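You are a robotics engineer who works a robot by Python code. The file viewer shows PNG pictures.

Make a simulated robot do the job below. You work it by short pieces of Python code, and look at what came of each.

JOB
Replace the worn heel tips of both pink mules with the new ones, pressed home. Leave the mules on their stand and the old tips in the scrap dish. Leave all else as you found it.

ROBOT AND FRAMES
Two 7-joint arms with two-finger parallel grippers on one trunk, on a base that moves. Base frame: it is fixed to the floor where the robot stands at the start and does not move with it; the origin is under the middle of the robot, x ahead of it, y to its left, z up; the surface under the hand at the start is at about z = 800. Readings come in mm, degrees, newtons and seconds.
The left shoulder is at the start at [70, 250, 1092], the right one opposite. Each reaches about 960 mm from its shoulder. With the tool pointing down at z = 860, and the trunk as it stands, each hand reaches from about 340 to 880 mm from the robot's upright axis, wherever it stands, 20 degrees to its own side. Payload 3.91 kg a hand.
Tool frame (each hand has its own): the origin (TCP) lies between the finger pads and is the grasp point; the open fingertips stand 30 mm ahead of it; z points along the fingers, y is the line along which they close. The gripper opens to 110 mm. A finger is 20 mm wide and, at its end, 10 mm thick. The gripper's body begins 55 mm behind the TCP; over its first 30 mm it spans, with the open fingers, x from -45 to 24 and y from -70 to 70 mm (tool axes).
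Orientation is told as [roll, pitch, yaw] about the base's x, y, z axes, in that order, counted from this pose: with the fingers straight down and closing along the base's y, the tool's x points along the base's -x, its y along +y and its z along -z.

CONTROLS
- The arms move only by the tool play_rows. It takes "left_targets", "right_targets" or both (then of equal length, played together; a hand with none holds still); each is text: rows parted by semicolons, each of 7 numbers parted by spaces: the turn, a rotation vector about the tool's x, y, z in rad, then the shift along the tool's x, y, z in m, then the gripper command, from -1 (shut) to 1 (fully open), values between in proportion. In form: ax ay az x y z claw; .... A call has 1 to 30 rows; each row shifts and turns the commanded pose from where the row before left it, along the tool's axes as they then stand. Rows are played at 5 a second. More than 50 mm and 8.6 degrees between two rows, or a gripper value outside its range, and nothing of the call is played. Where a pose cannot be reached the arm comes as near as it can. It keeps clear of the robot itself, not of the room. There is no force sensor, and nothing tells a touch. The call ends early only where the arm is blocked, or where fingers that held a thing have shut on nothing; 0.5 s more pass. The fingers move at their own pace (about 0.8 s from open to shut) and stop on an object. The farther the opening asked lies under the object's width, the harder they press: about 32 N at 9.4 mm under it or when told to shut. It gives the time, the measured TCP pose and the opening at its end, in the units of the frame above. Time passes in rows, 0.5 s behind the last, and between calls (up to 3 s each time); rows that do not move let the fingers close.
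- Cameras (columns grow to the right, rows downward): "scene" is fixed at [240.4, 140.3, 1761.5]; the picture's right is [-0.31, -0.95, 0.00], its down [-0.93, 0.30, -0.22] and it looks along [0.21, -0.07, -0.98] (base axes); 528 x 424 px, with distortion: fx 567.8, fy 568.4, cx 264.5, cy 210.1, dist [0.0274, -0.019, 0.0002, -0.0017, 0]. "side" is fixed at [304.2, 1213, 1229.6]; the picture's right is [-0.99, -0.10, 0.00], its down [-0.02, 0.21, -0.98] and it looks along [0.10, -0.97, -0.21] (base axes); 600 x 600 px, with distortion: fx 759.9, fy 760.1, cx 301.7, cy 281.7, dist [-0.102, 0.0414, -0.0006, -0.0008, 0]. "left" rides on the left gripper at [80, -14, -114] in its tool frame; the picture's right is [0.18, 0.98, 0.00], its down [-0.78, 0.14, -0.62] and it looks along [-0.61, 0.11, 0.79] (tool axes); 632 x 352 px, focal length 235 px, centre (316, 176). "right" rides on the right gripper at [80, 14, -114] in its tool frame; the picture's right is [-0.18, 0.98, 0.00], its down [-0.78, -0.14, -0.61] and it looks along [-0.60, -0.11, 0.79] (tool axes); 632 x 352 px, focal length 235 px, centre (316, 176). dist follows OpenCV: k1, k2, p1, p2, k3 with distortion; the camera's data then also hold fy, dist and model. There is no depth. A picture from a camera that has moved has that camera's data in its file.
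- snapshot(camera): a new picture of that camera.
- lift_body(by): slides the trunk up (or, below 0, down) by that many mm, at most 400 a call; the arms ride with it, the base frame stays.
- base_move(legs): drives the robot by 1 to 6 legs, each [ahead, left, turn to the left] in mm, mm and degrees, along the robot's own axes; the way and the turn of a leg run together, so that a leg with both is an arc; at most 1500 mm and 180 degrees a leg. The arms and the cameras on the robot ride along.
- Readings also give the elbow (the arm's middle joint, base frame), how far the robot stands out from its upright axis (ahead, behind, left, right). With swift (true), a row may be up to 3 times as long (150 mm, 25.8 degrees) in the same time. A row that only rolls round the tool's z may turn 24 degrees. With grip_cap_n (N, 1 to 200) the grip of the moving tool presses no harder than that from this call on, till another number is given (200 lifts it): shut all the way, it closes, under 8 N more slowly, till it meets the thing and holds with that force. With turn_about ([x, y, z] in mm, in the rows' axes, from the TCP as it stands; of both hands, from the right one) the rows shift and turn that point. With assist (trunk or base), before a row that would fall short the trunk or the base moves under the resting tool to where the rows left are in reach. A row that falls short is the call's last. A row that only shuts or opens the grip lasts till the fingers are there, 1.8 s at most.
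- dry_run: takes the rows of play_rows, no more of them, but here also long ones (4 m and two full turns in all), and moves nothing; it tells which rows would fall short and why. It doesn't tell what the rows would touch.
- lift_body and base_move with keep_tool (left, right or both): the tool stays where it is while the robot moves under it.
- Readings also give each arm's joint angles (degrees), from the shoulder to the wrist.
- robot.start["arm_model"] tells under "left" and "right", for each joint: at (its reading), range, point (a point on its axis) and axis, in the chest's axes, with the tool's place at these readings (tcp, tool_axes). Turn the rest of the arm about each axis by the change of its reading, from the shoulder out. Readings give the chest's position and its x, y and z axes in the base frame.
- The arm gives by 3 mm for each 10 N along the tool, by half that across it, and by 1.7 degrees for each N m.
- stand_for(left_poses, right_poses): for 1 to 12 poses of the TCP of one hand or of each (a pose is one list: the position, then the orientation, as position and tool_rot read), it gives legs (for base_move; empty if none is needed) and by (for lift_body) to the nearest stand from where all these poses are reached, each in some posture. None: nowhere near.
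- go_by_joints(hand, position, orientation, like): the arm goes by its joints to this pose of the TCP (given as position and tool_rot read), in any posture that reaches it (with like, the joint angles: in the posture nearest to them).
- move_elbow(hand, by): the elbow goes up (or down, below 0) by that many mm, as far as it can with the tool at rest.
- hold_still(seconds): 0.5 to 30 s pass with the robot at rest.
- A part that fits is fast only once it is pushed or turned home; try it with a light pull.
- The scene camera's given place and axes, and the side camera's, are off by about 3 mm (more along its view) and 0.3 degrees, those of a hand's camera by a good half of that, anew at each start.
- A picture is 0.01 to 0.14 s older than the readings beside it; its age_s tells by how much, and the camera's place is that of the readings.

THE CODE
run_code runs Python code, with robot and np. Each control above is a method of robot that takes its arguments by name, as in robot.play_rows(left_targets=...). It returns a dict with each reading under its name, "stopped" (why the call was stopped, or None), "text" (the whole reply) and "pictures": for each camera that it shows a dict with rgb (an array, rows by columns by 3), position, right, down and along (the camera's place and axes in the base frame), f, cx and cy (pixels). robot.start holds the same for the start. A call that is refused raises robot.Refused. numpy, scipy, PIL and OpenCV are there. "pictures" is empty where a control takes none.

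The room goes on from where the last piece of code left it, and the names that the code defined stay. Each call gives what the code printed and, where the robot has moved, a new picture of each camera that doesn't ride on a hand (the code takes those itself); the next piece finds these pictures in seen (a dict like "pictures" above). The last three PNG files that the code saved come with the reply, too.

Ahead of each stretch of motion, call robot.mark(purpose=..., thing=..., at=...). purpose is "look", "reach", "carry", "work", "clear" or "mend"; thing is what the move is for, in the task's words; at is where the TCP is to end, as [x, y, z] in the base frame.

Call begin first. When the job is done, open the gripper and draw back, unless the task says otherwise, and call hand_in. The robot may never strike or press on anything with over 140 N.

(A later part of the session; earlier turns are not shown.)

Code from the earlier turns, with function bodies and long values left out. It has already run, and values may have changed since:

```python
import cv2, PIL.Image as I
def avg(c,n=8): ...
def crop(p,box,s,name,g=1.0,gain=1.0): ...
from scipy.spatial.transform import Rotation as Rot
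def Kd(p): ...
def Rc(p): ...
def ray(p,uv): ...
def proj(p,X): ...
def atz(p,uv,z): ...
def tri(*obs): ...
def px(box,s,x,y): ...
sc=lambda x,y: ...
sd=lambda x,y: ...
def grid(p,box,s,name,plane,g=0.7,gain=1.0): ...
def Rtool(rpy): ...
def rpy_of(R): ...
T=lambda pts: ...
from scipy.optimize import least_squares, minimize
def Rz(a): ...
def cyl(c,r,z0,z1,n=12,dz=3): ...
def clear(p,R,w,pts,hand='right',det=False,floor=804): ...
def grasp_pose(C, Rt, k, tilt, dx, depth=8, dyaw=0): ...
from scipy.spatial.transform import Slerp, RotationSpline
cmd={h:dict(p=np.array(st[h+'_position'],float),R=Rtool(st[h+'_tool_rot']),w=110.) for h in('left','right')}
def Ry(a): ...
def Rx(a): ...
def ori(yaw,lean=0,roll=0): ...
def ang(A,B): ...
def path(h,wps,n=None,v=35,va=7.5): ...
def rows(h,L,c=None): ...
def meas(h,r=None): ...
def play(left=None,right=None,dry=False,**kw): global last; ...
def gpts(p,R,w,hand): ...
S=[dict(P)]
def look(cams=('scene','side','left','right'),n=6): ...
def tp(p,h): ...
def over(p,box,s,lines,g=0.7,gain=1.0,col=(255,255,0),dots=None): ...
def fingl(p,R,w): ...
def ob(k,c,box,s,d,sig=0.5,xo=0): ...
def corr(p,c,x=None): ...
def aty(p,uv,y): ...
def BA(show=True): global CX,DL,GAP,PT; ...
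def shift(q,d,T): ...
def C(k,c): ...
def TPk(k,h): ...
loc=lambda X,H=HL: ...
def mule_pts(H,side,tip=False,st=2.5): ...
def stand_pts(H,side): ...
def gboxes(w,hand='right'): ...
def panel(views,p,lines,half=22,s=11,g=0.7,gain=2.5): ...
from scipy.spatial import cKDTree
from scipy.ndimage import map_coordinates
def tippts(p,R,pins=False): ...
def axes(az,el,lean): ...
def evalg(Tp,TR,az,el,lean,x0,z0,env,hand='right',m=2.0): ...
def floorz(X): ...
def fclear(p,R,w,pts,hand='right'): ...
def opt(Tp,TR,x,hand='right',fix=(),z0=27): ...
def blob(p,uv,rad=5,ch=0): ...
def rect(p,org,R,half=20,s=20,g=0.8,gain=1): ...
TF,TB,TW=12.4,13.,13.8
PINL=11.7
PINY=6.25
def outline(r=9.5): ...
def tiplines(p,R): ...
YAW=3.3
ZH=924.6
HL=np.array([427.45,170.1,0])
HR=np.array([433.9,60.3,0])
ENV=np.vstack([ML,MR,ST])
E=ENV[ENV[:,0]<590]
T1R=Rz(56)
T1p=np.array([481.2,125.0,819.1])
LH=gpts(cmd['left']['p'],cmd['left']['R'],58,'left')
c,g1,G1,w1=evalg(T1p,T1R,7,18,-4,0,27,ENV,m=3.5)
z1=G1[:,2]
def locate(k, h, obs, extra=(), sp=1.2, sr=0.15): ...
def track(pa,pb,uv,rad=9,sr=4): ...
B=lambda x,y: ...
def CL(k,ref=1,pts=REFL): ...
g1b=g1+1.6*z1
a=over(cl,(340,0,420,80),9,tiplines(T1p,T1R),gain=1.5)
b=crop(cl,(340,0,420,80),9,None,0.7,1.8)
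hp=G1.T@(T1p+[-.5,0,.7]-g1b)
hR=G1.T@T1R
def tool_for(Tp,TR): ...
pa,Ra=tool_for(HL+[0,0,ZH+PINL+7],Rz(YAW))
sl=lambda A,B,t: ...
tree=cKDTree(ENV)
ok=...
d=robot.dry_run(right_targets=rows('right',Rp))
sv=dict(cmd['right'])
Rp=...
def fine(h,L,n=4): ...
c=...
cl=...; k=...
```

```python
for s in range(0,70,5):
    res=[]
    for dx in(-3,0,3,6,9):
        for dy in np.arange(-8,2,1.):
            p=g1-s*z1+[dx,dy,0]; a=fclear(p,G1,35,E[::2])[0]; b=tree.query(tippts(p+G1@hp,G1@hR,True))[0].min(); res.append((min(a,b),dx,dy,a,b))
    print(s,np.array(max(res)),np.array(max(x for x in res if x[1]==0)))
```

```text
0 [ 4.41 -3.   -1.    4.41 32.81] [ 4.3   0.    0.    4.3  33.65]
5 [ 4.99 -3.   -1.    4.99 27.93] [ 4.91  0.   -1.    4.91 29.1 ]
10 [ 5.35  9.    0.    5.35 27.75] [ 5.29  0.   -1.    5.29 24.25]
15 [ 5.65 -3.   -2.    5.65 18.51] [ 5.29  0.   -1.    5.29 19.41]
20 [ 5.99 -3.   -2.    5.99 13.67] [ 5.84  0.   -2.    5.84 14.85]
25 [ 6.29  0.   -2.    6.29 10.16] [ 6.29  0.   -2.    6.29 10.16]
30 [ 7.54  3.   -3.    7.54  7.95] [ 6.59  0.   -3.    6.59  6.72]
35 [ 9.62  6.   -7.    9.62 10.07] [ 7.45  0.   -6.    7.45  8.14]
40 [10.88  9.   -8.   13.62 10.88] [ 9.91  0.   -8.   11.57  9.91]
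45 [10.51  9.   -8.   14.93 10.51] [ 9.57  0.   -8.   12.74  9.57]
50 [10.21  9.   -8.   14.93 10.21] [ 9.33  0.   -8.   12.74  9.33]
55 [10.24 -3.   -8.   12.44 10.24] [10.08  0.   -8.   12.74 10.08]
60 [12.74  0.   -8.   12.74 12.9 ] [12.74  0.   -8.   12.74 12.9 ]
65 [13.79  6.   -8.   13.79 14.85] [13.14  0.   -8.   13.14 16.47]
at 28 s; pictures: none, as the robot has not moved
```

```python
Rp=[(g1-s*z1+[dx,dy,0],G1,0) for s,dx,dy in((5,0,-.5),(16,2,-1.3),(28,4.5,-2.7),(42,6,-7),(62,4,-8))]
sv=dict(cmd['right']); cmd['right']=dict(p=Rp[-1][0],R=G1,w=0)
Rp+=path('right',[(g1-95*z1+[0,-5,0],G1,0),(np.array([438,136,974.]),sl(G1,Ra,.45),0),(pa+[1,-3,10],sl(G1,Ra,.92),0),(pa,Ra,0)],v=28,va=7.5,n=11); cmd['right']=sv
c=np.array([(fclear(p,R,35,ENV)[0],fclear(p,R,35,LH)[0],tree.query(tippts(p+R@hp,R@hR,True))[0].min()) for p,R,w in fine('right',Rp)]); print(c.min(0))
if c.min()>3:
    robot.mark(purpose='carry',thing='new heel tip to the left mule\'s heel',at=pa.tolist())
    r=play(right=Rp)
    V=look(); k=len(S)-1; cl=CL(k)
    Tl=tiplines(pa+Ra@hp,Ra@hR)
    I.fromarray(np.hstack([over(cl,(275,120,355,200),9,Tl),crop(cl,(275,120,355,200),9,None,0.7,1.3)])).save('b.png')
    q=C(k,'right'); I.fromarray(np.hstack([over(q,(265,80,365,180),7,Tl+tiplines(HL+[0,0,ZH],Rz(YAW))[:1]),crop(q,(265,80,365,180),7,None,0.6,1.3)])).save('a.png')
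```

```text
[ 4.2  11.11  7.9 ]
t 32.0 rows 16 stopped: None
  left [422.3 241.1 925.8] [0.1, -70.0, -86.9] w 58.0 err [ 0.   0.4 -0.7] [ 0.  -0.  -0.1] elbow [144.1, 644.0, 1117.1] q [-59.0, 99.2, 38.9, 125.2, 163.3, -40.3, -96.8]
  right [425.7 174.4 970.8] [18.0, -4.0, -136.6] w 34.3 err [ 1.  -1.  -1.4] [-0.1  0.2  0.3] elbow [437.0, -140.1, 1208.9] q [107.8, -13.1, -95.9, 89.5, -79.0, 97.7, 56.4]
look 11
left shift [-0.32  0.13]
at 32 s; pictures: scene, side, b.png, a.png
```

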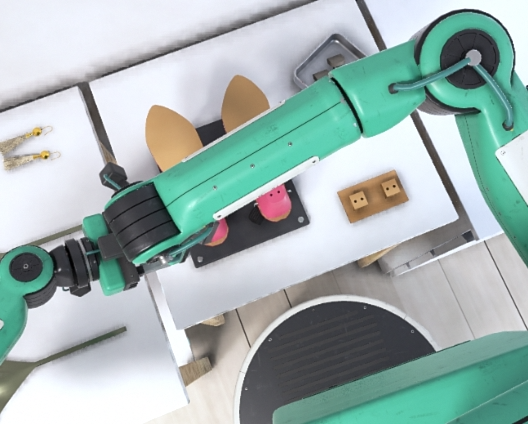

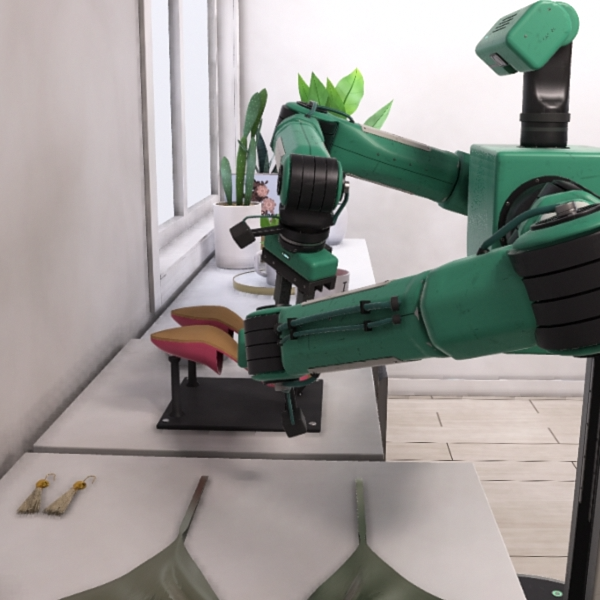

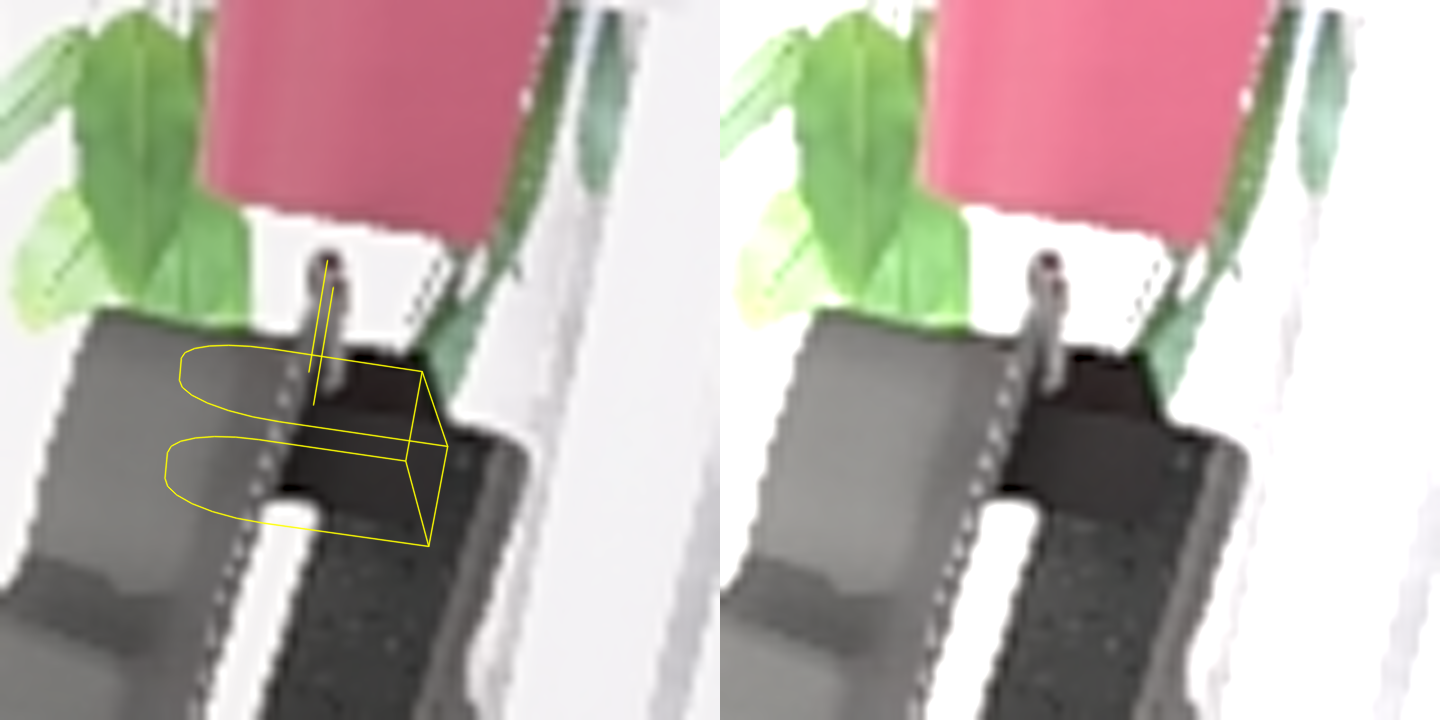

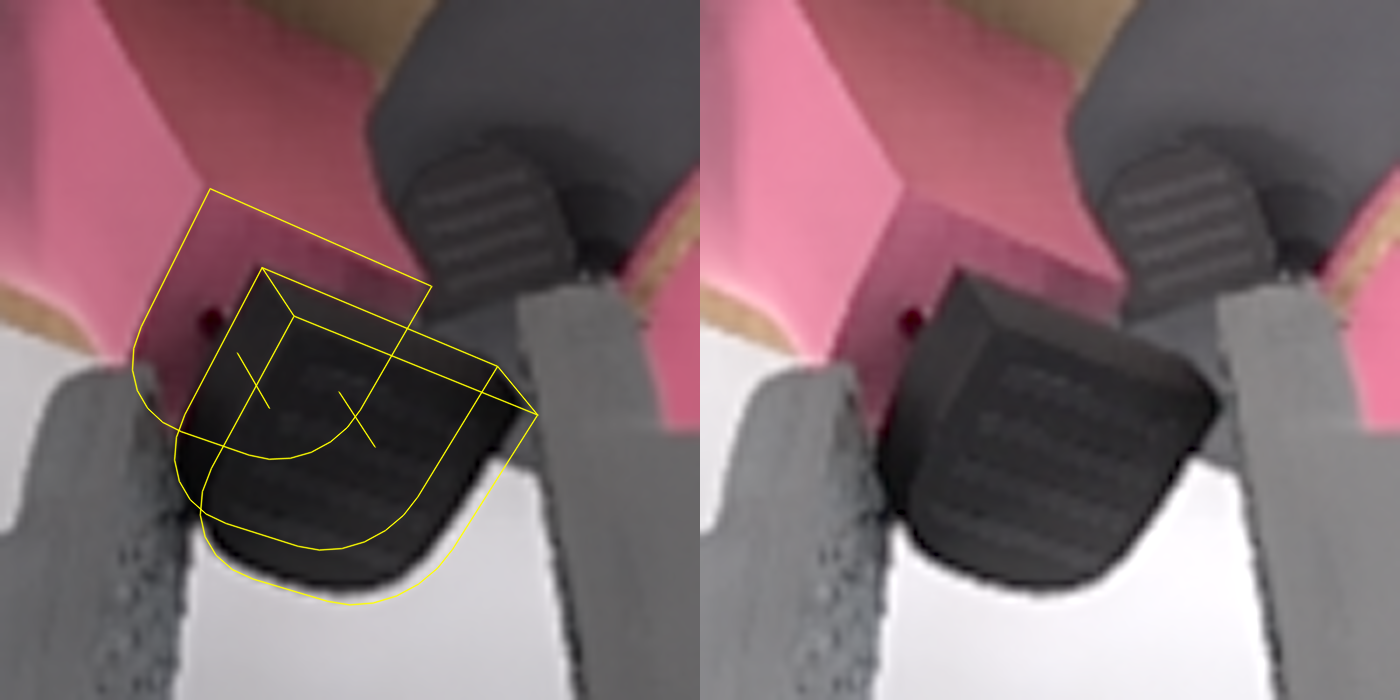

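```python
crop(S[11]['right'],(278,98,348,170),15,'a.png',0.6,1.5)
crop(S[11]['left'],(285,130,340,185),19,'b.png',0.55,1.0)
a=crop(S[11]['right'],(0,0,632,352),1.6,None,0.7)
b=crop(S[3]['left'],(285,130,340,185),10,None,0.55,1.0)
c=np.zeros((a.shape[0],550,3),np.uint8); c[:550]=b
I.fromarray(np.hstack([a,c])).save('c.png')
```

```text
at 32 s; pictures: a.png, b.png, c.png
```

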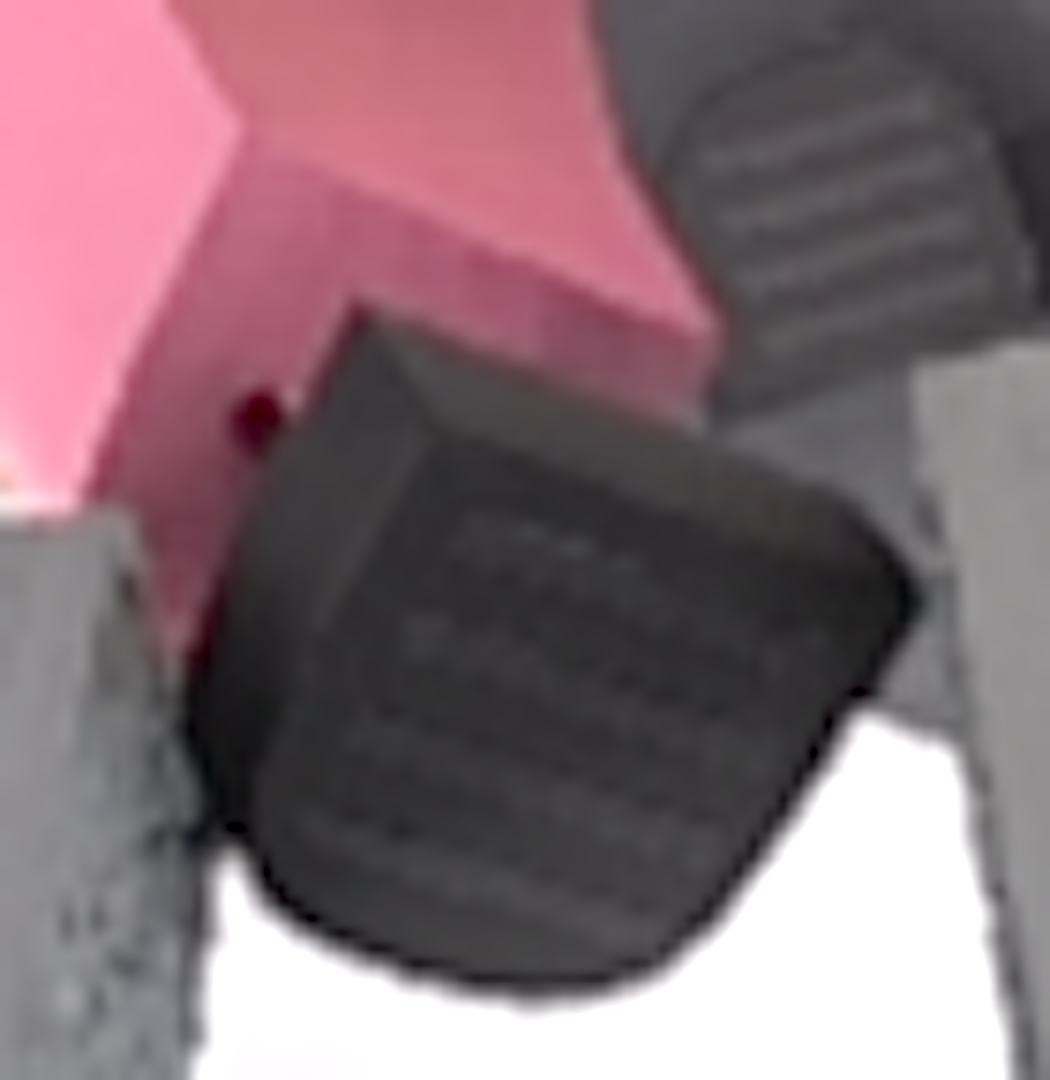

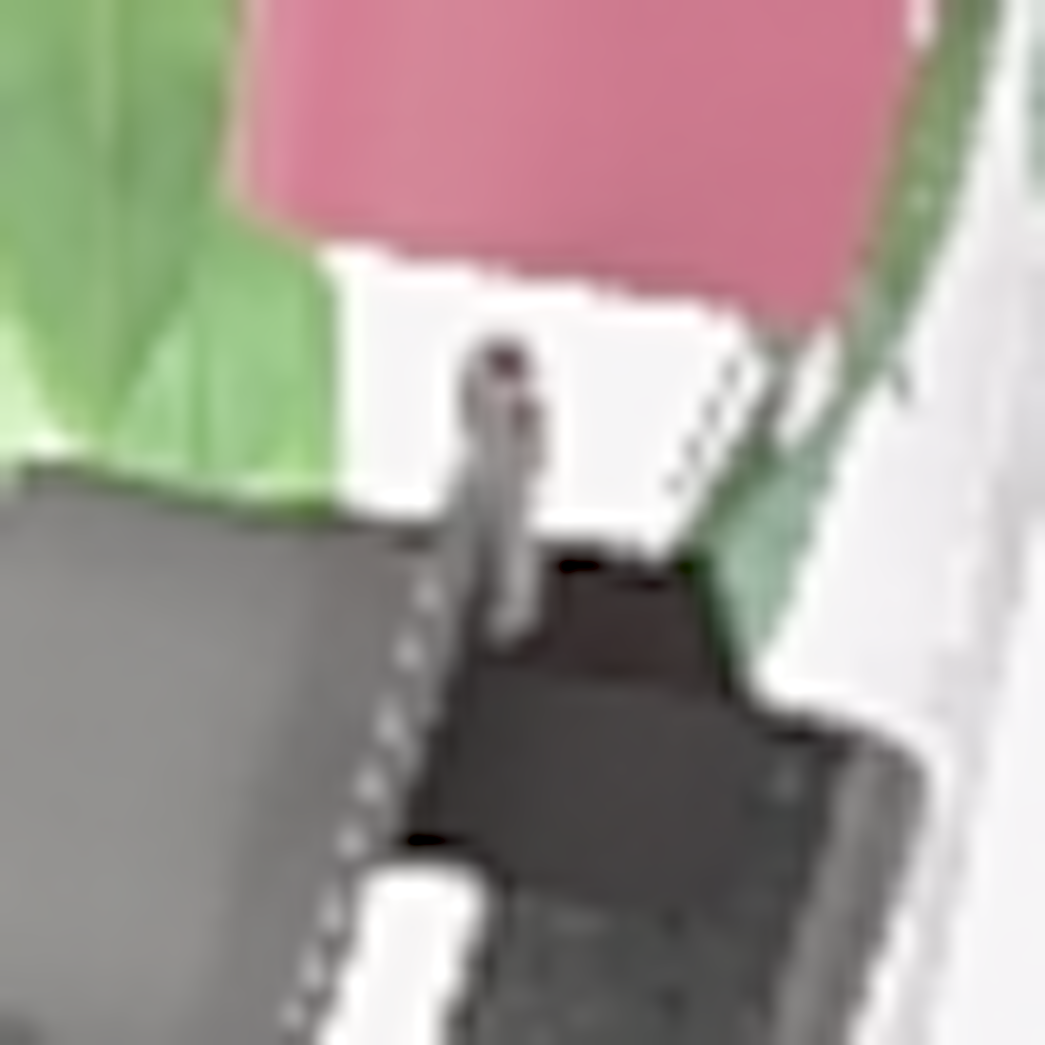

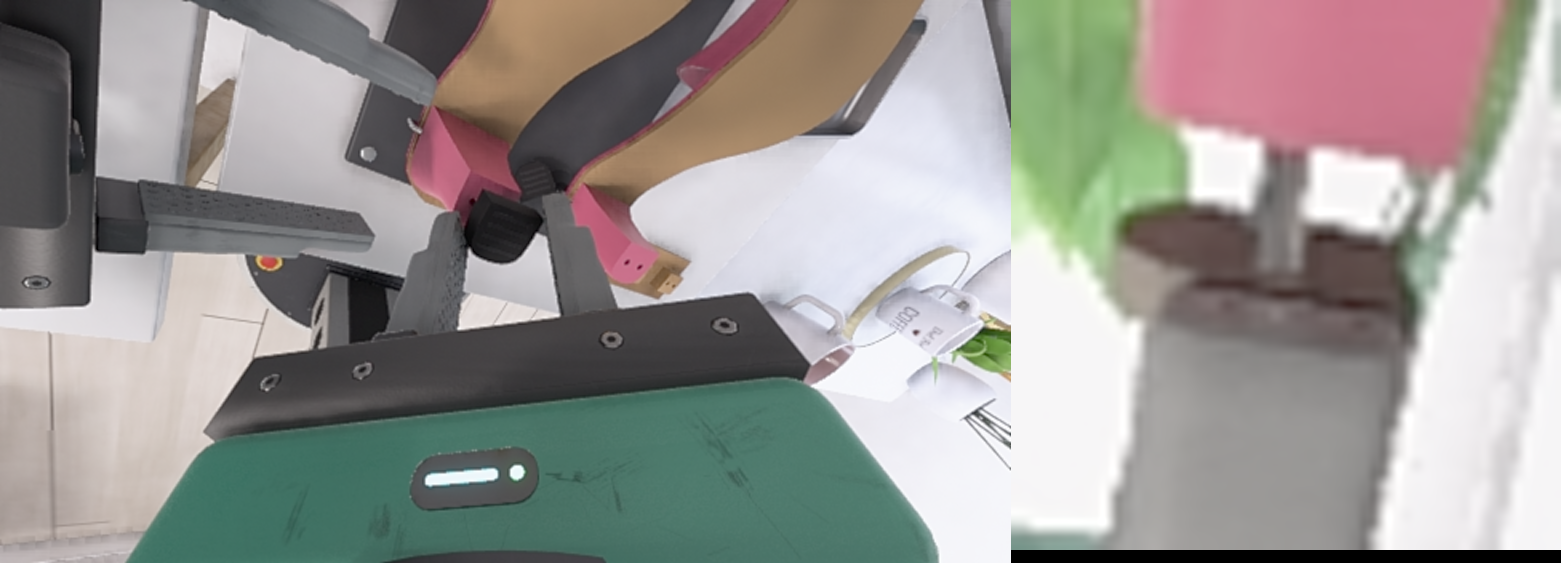

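```python
HLp=HL+[0,0,ZH]; HRp=HR+[0,0,ZH]; RH=Rz(YAW)
hl=lambda x,y,z=0:HLp+RH@[x,y,z]; hr=lambda x,y,z=0:HRp+RH@[x,y,z]
A=lambda x,y:px((278,98),15,x,y); B=lambda x,y:px((285,130),19,x,y)
q=C(11,'right')
ob_=[(hl(12.4,14),A(243,125),.3),(hl(12.4,-14),A(722,333),.3),(hl(0,6.25),A(258,418),.3)]
for sg in(-1,1): ob_.append((hr(0,sg*6.25),blob(q,proj(q,hr(0,sg*6.25))[0],3),.5))
print(locate(11,'right',ob_)[0],cmd['right']['p'])
q=C(11,'right'); cl=CL(11); c3=CL(3)
print('heel FL',proj(cl,hl(12.4,14)),B(813,335),'old pins',proj(c3,[hl(0,0,6),hl(0,6.25,10)]),px((285,130),10,272,180),px((285,130),10,271,265))
def dline(cam,pts,uv):
    a=proj(cam,pts); b=a[1:]-a[:-1]; t=np.clip(((uv-a[:-1])*b).sum(1)/(b*b).sum(1),0,1); e=uv-(a[:-1]+t[:,None]*b); i=np.linalg.norm(e,axis=1).argmin(); return (b[i,0]*e[i,1]-b[i,1]*e[i,0])/np.linalg.norm(b[i])
def outl2(W,L,z,r=9.5):
    o=[[TF,W]]+[[-L+r-r*np.sin(t),W-r+r*np.cos(t)] for t in np.linspace(0,np.pi/2,7)]+[[-L+r-r*np.sin(t),-W+r+r*np.cos(t)] for t in np.linspace(np.pi/2,np.pi,7)]+[[TF,-W]]
    return np.c_[o,np.full(len(o),z)]
def fit_tip(p0,R0_,pts,edges,sp=5,sr=5,dims=(13.8,13.5,10,13,11.7),sd=(.3,.3,.3,.4,.4)):
    def mdl(x):
        Wb,Wt,th,L,pl=x[6:]
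        return dict(LFb=[TF,Wb,0],RFb=[TF,-Wb,0],LFt=[TF,Wt,th],RFt=[TF,-Wt,th],Lp=[0,PINY,-pl],Rp=[0,-PINY,-pl],Lp0=[0,PINY,0],Rp0=[0,-PINY,0],top=outl2(Wt,L,th),bot=outl2(Wb,L,0),
            Lt=[[TF,Wt,th],[-9,Wt,th]],Rt=[[TF,-Wt,th],[-9,-Wt,th]],Lb=[[TF,Wb,0],[-9,Wb,0]],Rb=[[TF,-Wb,0],[-9,-Wb,0]],Ft=[[TF,Wt,th],[TF,-Wt,th]],Fb=[[TF,Wb,0],[TF,-Wb,0]])
    def f(x):
        R=Rot.from_rotvec(np.radians(x[3:6])).as_matrix()@R0_; p=p0+x[:3]; m=mdl(x); r=[]
        for cam,n,uv,sg in pts: r+=list((proj(cam,p+R@m[n])[0]-uv)/sg)
        for cam,n,uv,sg in edges: r.append(dline(cam,np.array(m[n])@R.T+p,uv)/sg)
        return np.r_[r,x[:3]/sp,x[3:6]/sr,(x[6:]-dims)/sd]
    s=least_squares(f,np.r_[np.zeros(6),dims]); x=s.x; cov=np.linalg.inv(s.jac.T@s.jac)
    print('fit',x,'sd',np.sqrt(np.diag(cov))[:6],'\nres',s.fun[:-11].round(1))
    return p0+x[:3],Rot.from_rotvec(np.radians(x[3:6])).as_matrix()@R0_
pts=[(q,'LFb',A(357,296),.3),(q,'LFt',A(431,413),.4),(q,'RFt',A(927,598),.3),(q,'RFb',A(850,497),.4),(cl,'Rp',B(504,342),.4),(cl,'Lp',B(518,398),.6),(cl,'Lp0',B(500,630),.6),(cl,'RFb',B(702,560),.4),(cl,'LFb',B(752,703),.6)]
ed=[(q,'Rt',A(862,700),.4),(q,'Rt',A(790,812),.4),(q,'top',A(420,990),.5),(q,'top',A(330,957),.5),(q,'Lb',A(300,410),.4),(q,'Lb',A(243,525),.5),(cl,'Lt',B(420,862),.4),(cl,'Lt',B(600,895),.5),(cl,'Lb',B(550,676),.5),(cl,'Rb',B(580,542),.4)]
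Tp_,TR_=fit_tip(pa+Ra@hp,Ra@hR,pts,ed)
def rep(Tp_,TR_,H):
    print('origin',RH.T@(Tp_-H),'rot',np.degrees(Rot.from_matrix(RH.T@TR_).as_rotvec()),'pin ends',[RH.T@(Tp_+TR_@[0,s*PINY,-PINL]-H)-[0,s*PINY,0] for s in(1,-1)])
rep(Tp_,TR_,HLp)
I.fromarray(np.hstack([over(q,(278,98,348,168),10,tiplines(Tp_,TR_)+tiplines(HLp,RH)[:1],0.6,1.3),over(cl,(285,130,335,180),14,tiplines(Tp_,TR_)+tiplines(HLp,RH)[:1],0.55)])).save('a.png')
```

```text
locate 11 right [ 0.15 -0.44  0.61 -0.03 -0.01  0.12] res [-1.   0.1 -0.5  1.4  1.1 -0.9  0.6 -0.4  0.6 -0.7]
[424.43 175.   970.83] [424.67 175.4  972.22]
left shift [-0.32  0.13]
left shift [-0.15 -0.11]
heel FL [[328.38 147.44]] [327.32 147.16] old pins [[311.56 148.51]
 [311.14 154.58]] [311.75 147.55] [311.65 156.05]
fit [-0.15 -0.93 -1.75  0.11 -1.19  0.8  13.58 13.15  9.86 13.44 10.99] sd [0.11 0.15 0.17 0.65 0.69 0.45] 
res [ 0.2  0.3 -0.  -1.2 -0.2  0.3  0.5  0.1  0.3 -1.1 -0.3 -0.8 -2.6 -0.7  0.4  0.3 -0.2  0.9  0.1  0.3  0.9  0.2 -0.1 -0.5  1.   0.5  0.2 -0.2]
origin [-0.2  -0.92 16.95] rot [ 0.04 -1.2   0.8 ] pin ends [array([-0.05, -0.91,  5.26]), array([ 0.13, -0.9 ,  5.25])]
at 32 s; pictures: a.png
```

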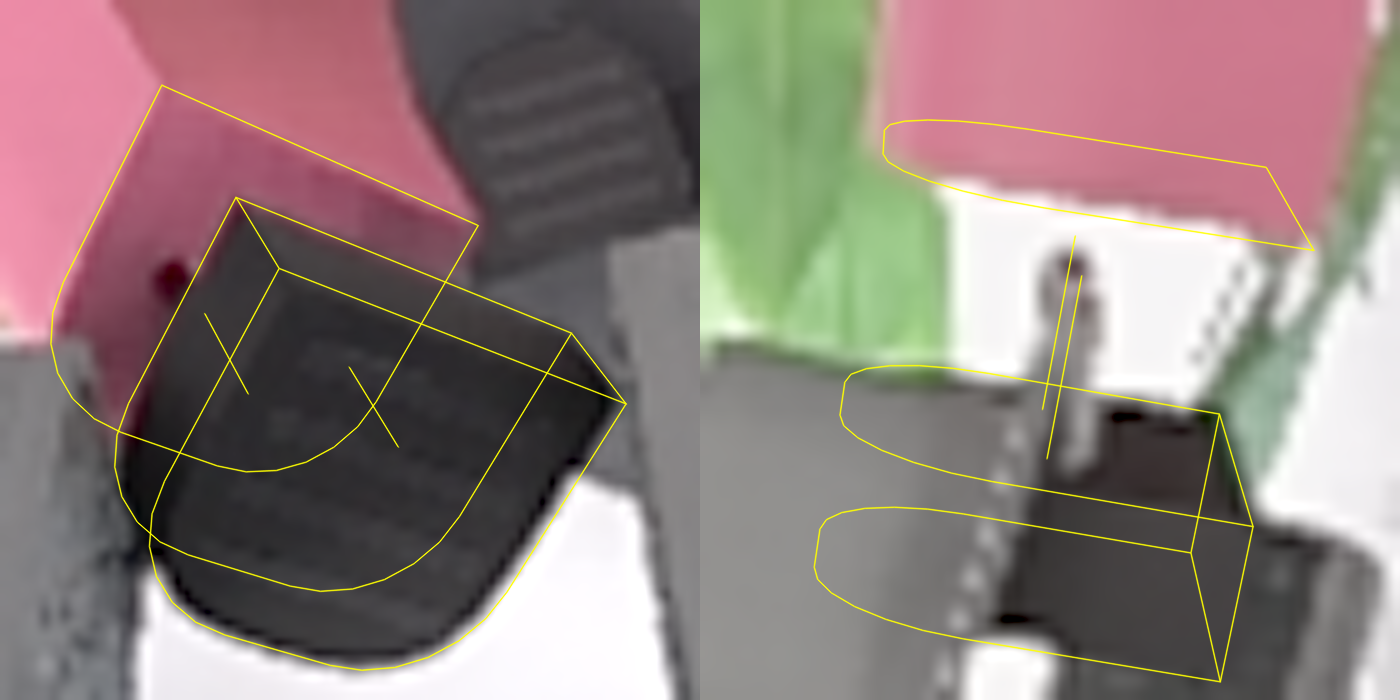

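```python
def prof(p,a,b,n=41,ch=None):
    t=np.linspace(0,1,n)[:,None]; uv=np.array(a)*(1-t)+np.array(b)*t
    return uv,np.stack([map_coordinates(p['rgb'][...,c],[uv[:,1],uv[:,0]],order=1) for c in range(3)],1)
def edge(p,uv,nrm,rad=2.5):
    nrm=np.array(nrm,float)/np.linalg.norm(nrm); tn=np.array([-nrm[1],nrm[0]]); v=0
    for o in(-1,0,1):
        _,x=prof(p,uv+o*tn-rad*nrm,uv+o*tn+rad*nrm); v=v+x/3
    a,b=v[:4].mean(0),v[-4:].mean(0); s=np.clip((v-a)@(b-a)/((b-a)@(b-a)),0,1); return (0.5-s.mean())*2*rad
o=proj(cl,outl2(14,13.4,0)@RH.T+HLp); bk=o[o[:,0].argmin()]
print('back',bk,[round(edge(cl,bk+[0.1*d,-d],[1,0]),2) for d in(1,2,3)])
fl=proj(cl,[hl(12.4+.03*d,14+.03*d,-d) for d in(1.5,2.5,3.5)]); print('front',[round(edge(cl,u,[1,.2],2),2) for u in fl])
print('top',[round(edge(cl,u,[-.15,1]),2) for u in proj(cl,[hl(x,14) for x in(-3,0,3,6)])])
print('old pin',[round(edge(c3,u,[1,.15],2),2) for u in proj(c3,[hl(x,y,z) for x,y in((-1.5,-6.25),(1.5,6.25)) for z in ((7.5,) if y<0 else (4.5,))])])
print('new pin',[round(edge(cl,u,[1,.15],2),2) for u in proj(cl,[Tp_+TR_@[x,y,z] for x,y,z in((-1.5,-6.25,-6),(1.5,6.25,-7.5))])])
cl2=dict(cl); cl2['cx']-=0.6; cl2['cy']-=0.2
sw=lambda L:[(cl2 if c is cl else c,*x) for c,*x in L]
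Tp_,TR_=fit_tip(pa+Ra@hp,Ra@hR,sw([x for x in pts if x[1]!='Lp0']),sw(ed)); rep(Tp_,TR_,HLp)
```

```text
back [297.1  140.46] [np.float64(-0.56), np.float64(-0.72), np.float64(-0.74)]
front [np.float64(0.28), np.float64(0.34), np.float64(0.38)]
top [np.float64(-0.85), np.float64(-0.77), np.float64(-0.54), np.float64(-0.7)]
old pin [np.float64(-0.29), np.float64(0.06)]
new pin [np.float64(0.21), np.float64(0.41)]
fit [-0.   -0.88 -1.76  0.15 -1.99  1.11 13.56 13.14  9.88 13.5  10.94] sd [0.11 0.15 0.18 0.65 0.7  0.45] 
res [ 0.2  0.2 -0.3 -0.8 -0.   0.3  0.8 -0.4 -0.3 -1.3 -0.8 -1.  -0.6  0.4 -1.1  0.9  0.1  0.2  1.   0.2 -0.2 -0.5  0.8  0.6  0.2 -0.2]
origin [-0.05 -0.88 16.94] rot [ 0.04 -1.99  1.11] pin ends [array([ 0.23, -0.87,  5.25]), array([ 0.47, -0.87,  5.25])]
at 32 s; pictures: none, as the robot has not moved
```

```python
TR_=RH@Rot.from_rotvec(np.radians([0,-1.4,0.9])).as_matrix(); Tp_=hl(0.3,-0.88,5.5)+TR_@[0,0,PINL-.25]
hp=Ra.T@(Tp_-pa); hR=Ra.T@TR_; Tp11,TR11=Tp_,TR_
robot.mark(purpose='carry',thing='new heel tip into the left mule\'s heel',at=tool_for(hl(0,0,6),RH)[0].tolist())
r=play(right=[(*tool_for(hl(0,0,z),RH),0) for z in(14.5,12.3)])
V=look(('left','right')); k=len(S)-1; cl=CL(k)
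def reloc(k,k0,h,Xs,sg=.3,rad=5):
    a=C(k0,h); b=C(k,h); ob_=[]
    for X in Xs:
        ua=proj(a,X)[0]; ub=proj(b,X)[0]
        M=np.float32([[1,0,ub[0]-ua[0]],[0,1,ub[1]-ua[1]]]); bb=dict(rgb=cv2.warpAffine(b['rgb'].astype(np.float32),M,(632,352),flags=cv2.INTER_LINEAR|cv2.WARP_INVERSE_MAP))
        d,c=track(a,bb,ua,rad,4)
        if c>.85: ob_.append((X,ub+d,sg))
        else: print('skip',X,c)
    return locate(k,h,ob_)
print(reloc(k,11,'right',[hl(12.4,14),hr(0,6.25),hr(0,-6.25),PT['s1'],hl(23,24,-57),hl(9,29,-55)],rad=4)[0],cmd['right']['p'])
def carried(k,k0,Tp0,TR0,h='right'):
    (p0,R0_),(p1,R1)=TPk(k0,h),TPk(k,h); return p1+R1@R0_.T@(Tp0-p0),R1@R0_.T@TR0
print('tip in picture moved',track(S[11]['right'],S[k]['right'],A(600,960),8),track(S[11]['right'],S[k]['right'],A(450,440),4))
Tp_,TR_=carried(k,11,Tp11,TR11); rep(Tp_,TR_,HLp); q=C(k,'right')
I.fromarray(np.hstack([over(q,(278,98,348,168),10,tiplines(Tp_,TR_)+tiplines(HLp,RH)[:1],0.6,1.3),over(cl,(285,130,335,180),14,tiplines(Tp_,TR_)+tiplines(HLp,RH)[:1],0.55)])).save('a.png')
```

```text
t 32.8 rows 2 stopped: None
  left [422.3 241.2 925.8] [0.1, -70.0, -86.9] w 58.0 err [ 0.   0.5 -0.7] [ 0.  -0.  -0.1] elbow [144.1, 644.0, 1117.1] q [-59.0, 99.2, 38.9, 125.2, 163.3, -40.3, -96.8]
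  right [426.  176.7 968. ] [17.0, -4.8, -137.7] w 34.3 err [0.6 0.3 0.4] [0.2 0.  0.1] elbow [441.4, -139.5, 1201.6] q [107.0, -13.3, -96.0, 88.6, -78.4, 97.6, 56.6]
look 12
left shift [-0.29  0.01]
locate 12 right [-0.05  1.68  0.3   0.06 -0.21  0.15] res [-0.1  2.  -0.2 -0.1  0.3 -0.3  1.3 -0.2 -1.5 -2.3  0.4  0.4]
[425.16 176.69 967.31] [425.44 176.36 967.62]
tip in picture moved (array([0.  , 0.01]), np.float64(0.9999470114707947)) (array([-0. , -0.1]), np.float64(0.9926741123199463))
origin [ 0.23  0.9  13.34] rot [ 0.36 -0.4  -0.15] pin ends [array([0.33, 0.98, 1.68]), array([0.3 , 0.98, 1.6 ])]
at 33 s; pictures: scene, side, a.png
```

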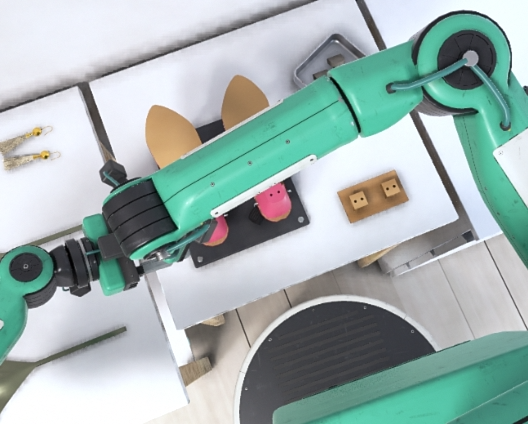

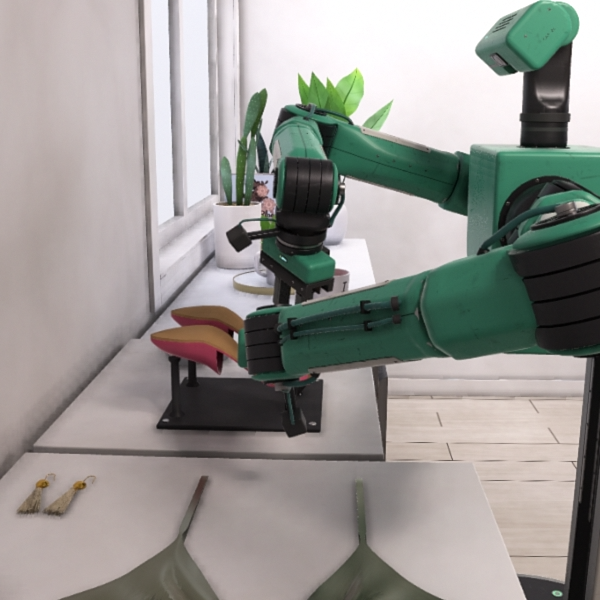

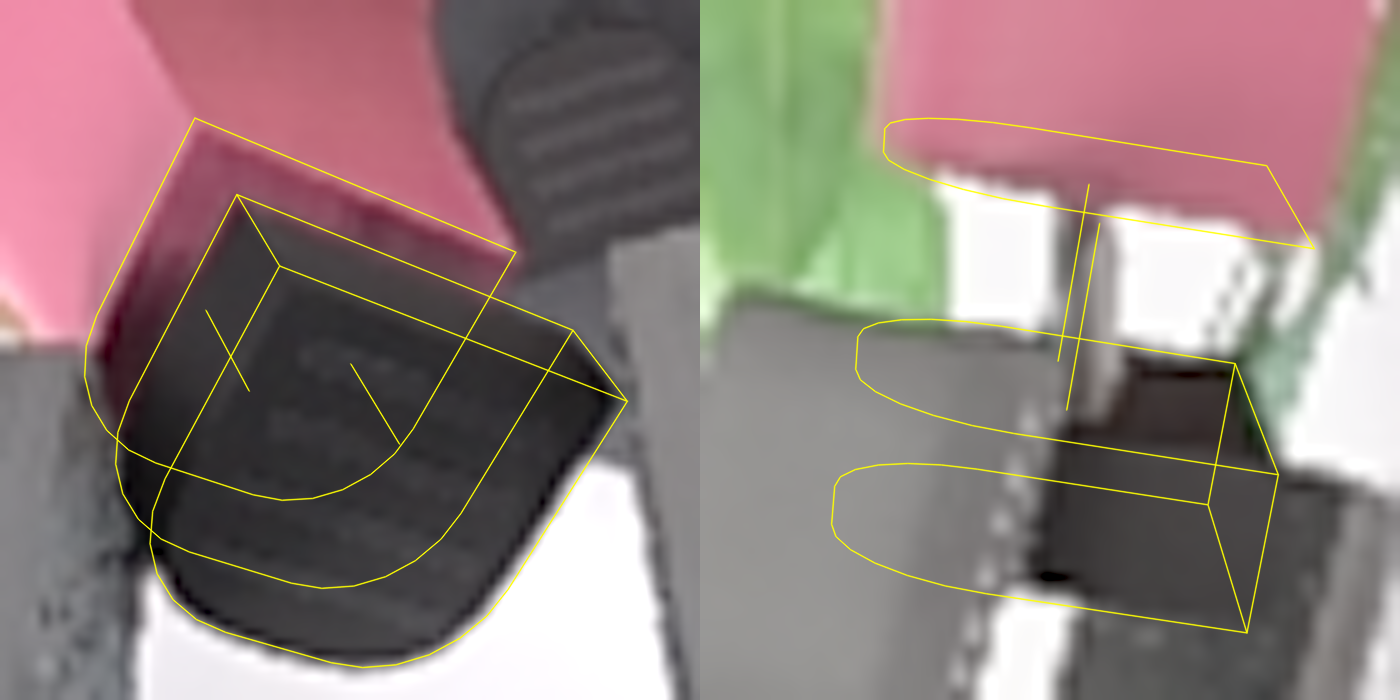

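```python
def eoff(cam,X0,X1,n=5,rad=2.2):
    uv=proj(cam,np.linspace(X0,X1,n)); t=uv[-1]-uv[0]; t/=np.linalg.norm(t); nr=np.array([-t[1],t[0]]); o=[]
    for u in uv:
        d=edge(cam,u,nr,rad); d+=edge(cam,u+d*nr,nr,rad*.8); o.append(d)
    return np.array(o),nr
for k in(11,12):
    q=C(k,'right'); rows_=[];bs=[]
    for nm,X0,X1 in [('left',hl(10,14),hl(-2,14)),('front',hl(12.4,9),hl(12.4,-10))]:
        o,nr=eoff(q,X0,X1); Xm=(X0+X1)/2; J=(proj(q,Xm+RH.T)-proj(q,Xm))@nr; rows_.append(J); bs.append(np.median(o)); print(k,nm,o,J)
    print(' heel seems shifted by',np.linalg.solve(np.array(rows_)[:,:2],bs))
    Tp_,TR_=carried(k,11,Tp11,TR11); rows_=[];bs=[]
    for nm,X0,X1 in [('left',[10,13.58,0],[1,13.58,0]),('front',[12.4,9,0],[12.4,-3,0])]:
        X0=Tp_+TR_@X0;X1=Tp_+TR_@X1; o,nr=eoff(q,X0,X1); Xm=(X0+X1)/2; J=(proj(q,Xm+RH.T)-proj(q,Xm))@nr; rows_.append(J); bs.append(np.median(o)); print(k,'tip',nm,o)
    print(' tip seems shifted by',np.linalg.solve(np.array(rows_)[:,:2],bs))
    c_=CL(k); print(' pins',[round(edge(c_,u,[1,.15],2),2) for u in proj(c_,[Tp_+TR_@[x,y,z] for x,y,z in((-1.5,-6.25,-4),(-1.5,-6.25,-6),(1.5,6.25,-6),(1.5,6.25,-7.5))])],'z edges',eoff(c_,Tp_+TR_@[5,-13.6,0],Tp_+TR_@[9,-13.6,0],3)[0],eoff(c_,Tp_+TR_@[-3,13.2,9.9],Tp_+TR_@[0,13.2,9.9],3)[0])
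```

```text
11 left [-0.43 -0.44 -0.55 -0.53 -0.91] [-0.    1.34 -0.56]
11 front [0.5  0.44 0.66 0.48 0.41] [-1.38 -0.    0.34]
 heel seems shifted by [-0.35 -0.39]
11 tip left [ 0.12 -0.09  0.83  0.67  0.46]
11 tip front [0.23 0.21 0.26 0.36 0.39]
 tip seems shifted by [-0.18  0.32]
left shift [-0.32  0.13]
 pins [np.float64(0.03), np.float64(-0.08), np.float64(-0.08), np.float64(0.12)] z edges [-0.09 -0.26 -0.28] [ 0.42  0.   -0.15]
12 left [-0.95 -0.93 -0.9  -0.99 -0.87] [-0.    1.35 -0.57]
12 front [0.76 0.94 0.91 0.88 0.82] [-1.38 -0.    0.39]
 heel seems shifted by [-0.64 -0.69]
12 tip left [0.15 0.1  0.16 0.47 0.57]
12 tip front [0.26 0.31 0.54 0.51 0.48]
 tip seems shifted by [-0.32  0.12]
left shift [-0.29  0.01]
 pins [np.float64(0.42), np.float64(0.13), np.float64(0.17), np.float64(0.09)] z edges [-0.47 -0.25 -0.21] [ 0.96  0.08 -0.12]
at 33 s; pictures: none, as the robot has not moved
```

```python
def rel(k,k0,Tp0,TR0):
    Tp_,TR_=carried(k,k0,Tp0,TR0); q=C(k,'right'); sh=[]
    for E_ in ([(hl(10,13.9),hl(0,13.9)),(hl(12.4,9),hl(12.4,-10))],[(Tp_+TR_@[10,13.7,0],Tp_+TR_@[1,13.7,0]),(Tp_+TR_@[12.4,9,0],Tp_+TR_@[12.4,-3,0])]):
        rows_=[];bs=[]
        for X0,X1 in E_:
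            o,nr=eoff(q,X0,X1); Xm=(X0+X1)/2; rows_.append((proj(q,Xm+RH.T)-proj(q,Xm))@nr); bs.append(np.median(o)); print('  ',o)
        sh.append(np.linalg.solve(np.array(rows_)[:,:2],bs))
    print('shifts',sh); Tq=Tp_+RH@np.r_[sh[1]-sh[0],0]; rep(Tq,TR_,HLp); c_=CL(k)
    print(' pins',[round(edge(c_,u,[1,.15],2),2) for u in proj(c_,[Tq+TR_@[x,y,z] for x,y,z in((-1.5,-6.25,-4),(-1.5,-6.25,-6),(1.5,6.25,-6),(1.5,6.25,-7.5))])],'z edges',eoff(c_,Tq+TR_@[5,-13.6,0],Tq+TR_@[9,-13.6,0],3)[0])
    I.fromarray(np.hstack([over(q,(278,98,348,168),10,tiplines(Tp_,TR_)+tiplines(HLp,RH)[:1],0.6,1.3),over(c_,(285,130,335,180),14,tiplines(Tq,TR_)+tiplines(HLp,RH)[:1],0.55)])).save('a.png')
    return Tq,TR_
c=cmd['right']; r=play(right=[(c['p']+RH@[-.4,-1.2,-.9],c['R'],0)])
V=look(('left','right')); k=len(S)-1
FE=[hl(12.4,14),hr(0,6.25),hr(0,-6.25),PT['s1'],hl(9,29,-55)]
print(reloc(k,11,'right',FE,rad=4)[0],cmd['right']['p'])
Tq,TRq=rel(k,11,Tp11,TR11)
```

```text
t 33.3 rows 1 stopped: None
  left [422.3 241.2 925.8] [0.1, -70.0, -86.9] w 58.0 err [ 0.   0.5 -0.7] [ 0.  -0.  -0.1] elbow [144.1, 644.0, 1117.1] q [-59.0, 99.2, 38.9, 125.2, 163.3, -40.3, -96.8]
  right [425.  173.9 966.7] [17.0, -4.8, -137.7] w 34.3 err [-0.1 -1.2 -0. ] [0.2 0.  0.1] elbow [439.2, -139.9, 1203.9] q [107.0, -13.1, -96.1, 89.0, -78.5, 97.5, 56.8]
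look 13
locate 13 right [-0.58 -0.08 -0.21  0.12 -0.02  0.07] res [-0.3  0.3  0.1 -0.4  0.2 -0.3 -0.9 -0.9  0.7  1.1]
[424.42 175.08 966.23] [425.11 175.14 966.72]
   [-0.62 -0.59 -0.57 -0.57 -0.55]
   [0.86 0.9  0.74 0.78 0.67]
   [-0.02  0.03  0.34  0.06  0.27]
   [0.25 0.21 0.55 0.42 0.4 ]
shifts [array([-0.56, -0.41]), array([-0.27,  0.04])]
origin [-0.35 -0.21 12.26] rot [ 0.35 -0.31 -0.14] pin ends [array([-0.27, -0.14,  0.6 ]), array([-0.3 , -0.14,  0.52])]
left shift [-0.34 -0.01]
 pins [np.float64(-0.26), np.float64(-0.35), np.float64(0.18), np.float64(-0.04)] z edges [-0.1  -0.3  -0.55]
at 33 s; pictures: scene, side, a.png
```

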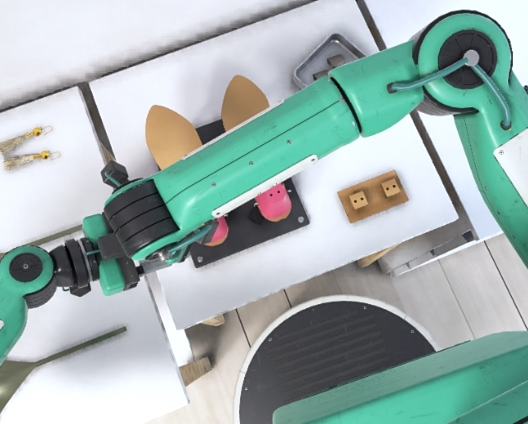

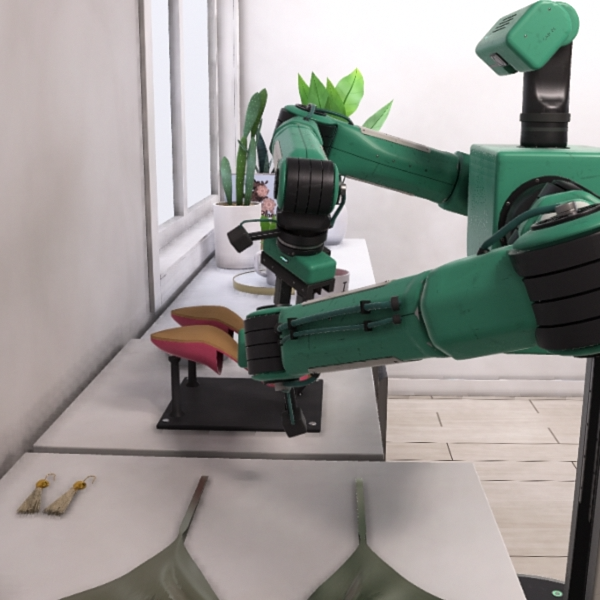

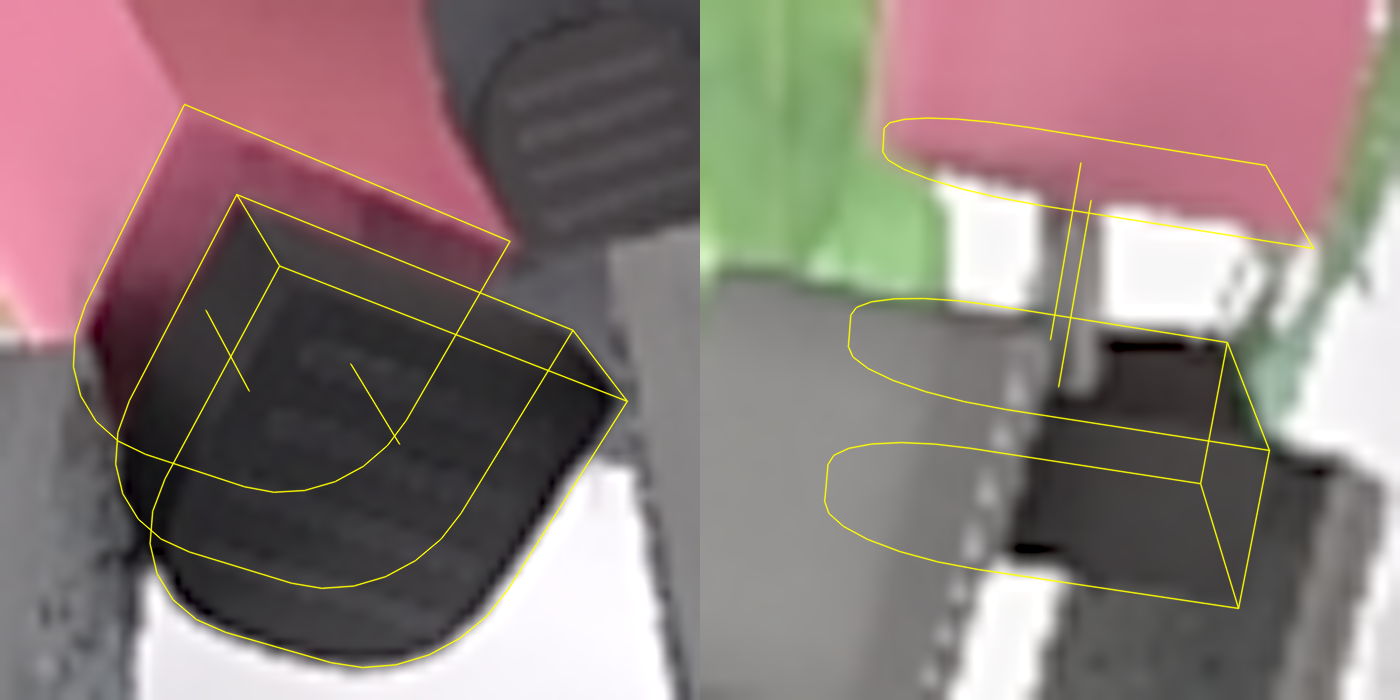

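```python
c=dict(cmd['right'])
top=np.vstack([np.c_[outline()*f,np.zeros(len(outline()))] for f in(1,.95,.9,.8)])@RH.T+HLp
print([(d,round(fclear(c['p']-[0,0,d+.5],c['R'],34.3,top)[0],1)) for d in range(4,10)])
r=play(right=[(c['p']+RH@[.15,0.05,-d],c['R'],0) for d in(1.5,3.5,6)])
V=look(('left','right')); k=len(S)-1
print('tip in picture moved',track(S[11]['right'],S[k]['right'],A(600,960),8),track(S[11]['right'],S[k]['right'],A(450,440),4))
I.fromarray(np.hstack([crop(V['right'],(278,98,348,168),10,None,0.6,1.3),crop(V['left'],(285,130,335,180),14,None,0.55)])).save('a.png')
```

```text
[(4, np.float64(3.0)), (5, np.float64(2.0)), (6, np.float64(1.1)), (7, np.float64(0.1)), (8, np.float64(-0.8)), (9, np.float64(-1.6))]
t 34.3 rows 3 stopped: None
  left [422.2 241.  925.9] [0.1, -70.0, -86.9] w 58.0 err [-0.1  0.3 -0.6] [ 0.  -0.  -0.1] elbow [144.1, 644.0, 1117.1] q [-59.0, 99.2, 38.9, 125.2, 163.3, -40.3, -96.8]
  right [424.6 174.7 962.8] [17.1, -4.7, -137.8] w 34.3 err [-0.7 -0.5  2.1] [ 0.2 -0.1 -0. ] elbow [438.2, -138.4, 1202.5] q [106.7, -13.2, -96.4, 89.1, -78.8, 97.3, 57.0]
look 14
tip in picture moved (array([-0.21, -0.31]), np.float64(0.9981188774108887)) (array([0.05, 1.31]), np.float64(0.9634059071540833))
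at 34 s; pictures: scene, side, a.png
```

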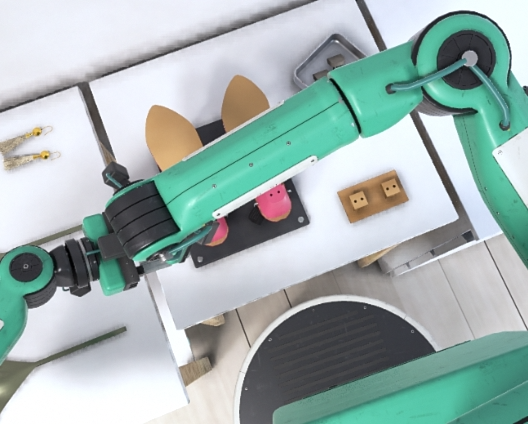

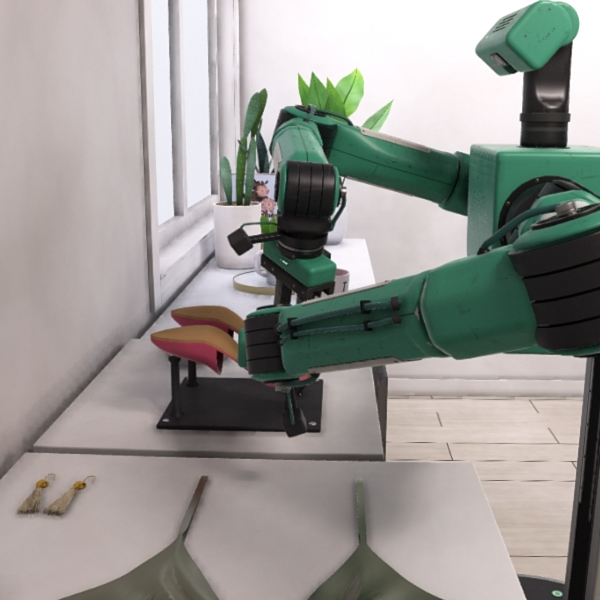

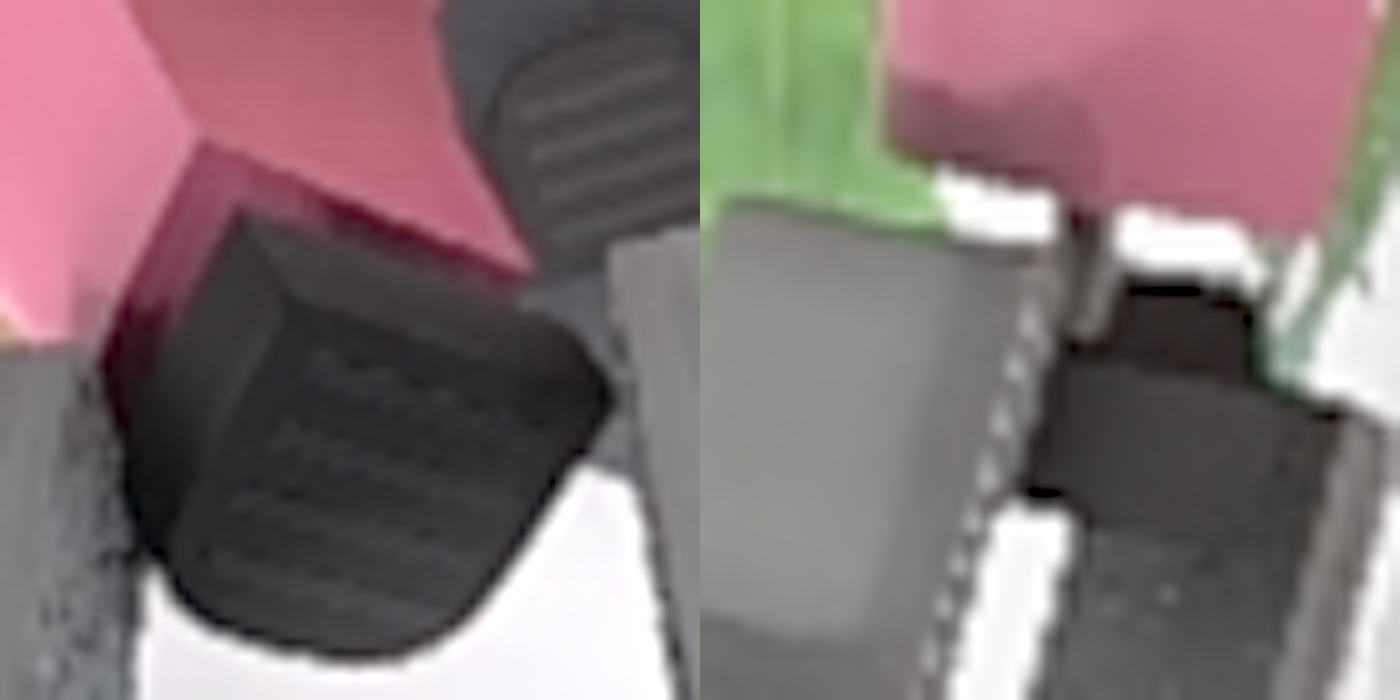

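```python
print(reloc(14,11,'right',FE,rad=4)[0],cmd['right']['p'],TPk(13,'right')[0])
Tp_,TR_=carried(14,11,Tp11,TR11); rep(Tp_,TR_,HLp)
crop(S[14]['right'],(278,98,348,170),15,'a.png',0.6,1.5)
crop(S[14]['left'],(285,130,340,185),19,'b.png',0.5,1.2)
```

```text
locate 14 right [-0.8   0.36 -1.17  0.12 -0.17  0.13] res [-0.8  1.3  0.1 -0.5  0.2 -0.7 -0.2 -1.3  0.7  0.4]
[424.16 174.71 962.12] [425.26 175.2  960.72] [424.42 175.08 966.23]
origin [-0.82 -1.04  8.16] rot [ 0.32 -0.53 -0.21] pin ends [array([-0.69, -0.97, -3.5 ]), array([-0.74, -0.97, -3.57])]
at 34 s; pictures: a.png, b.png
```

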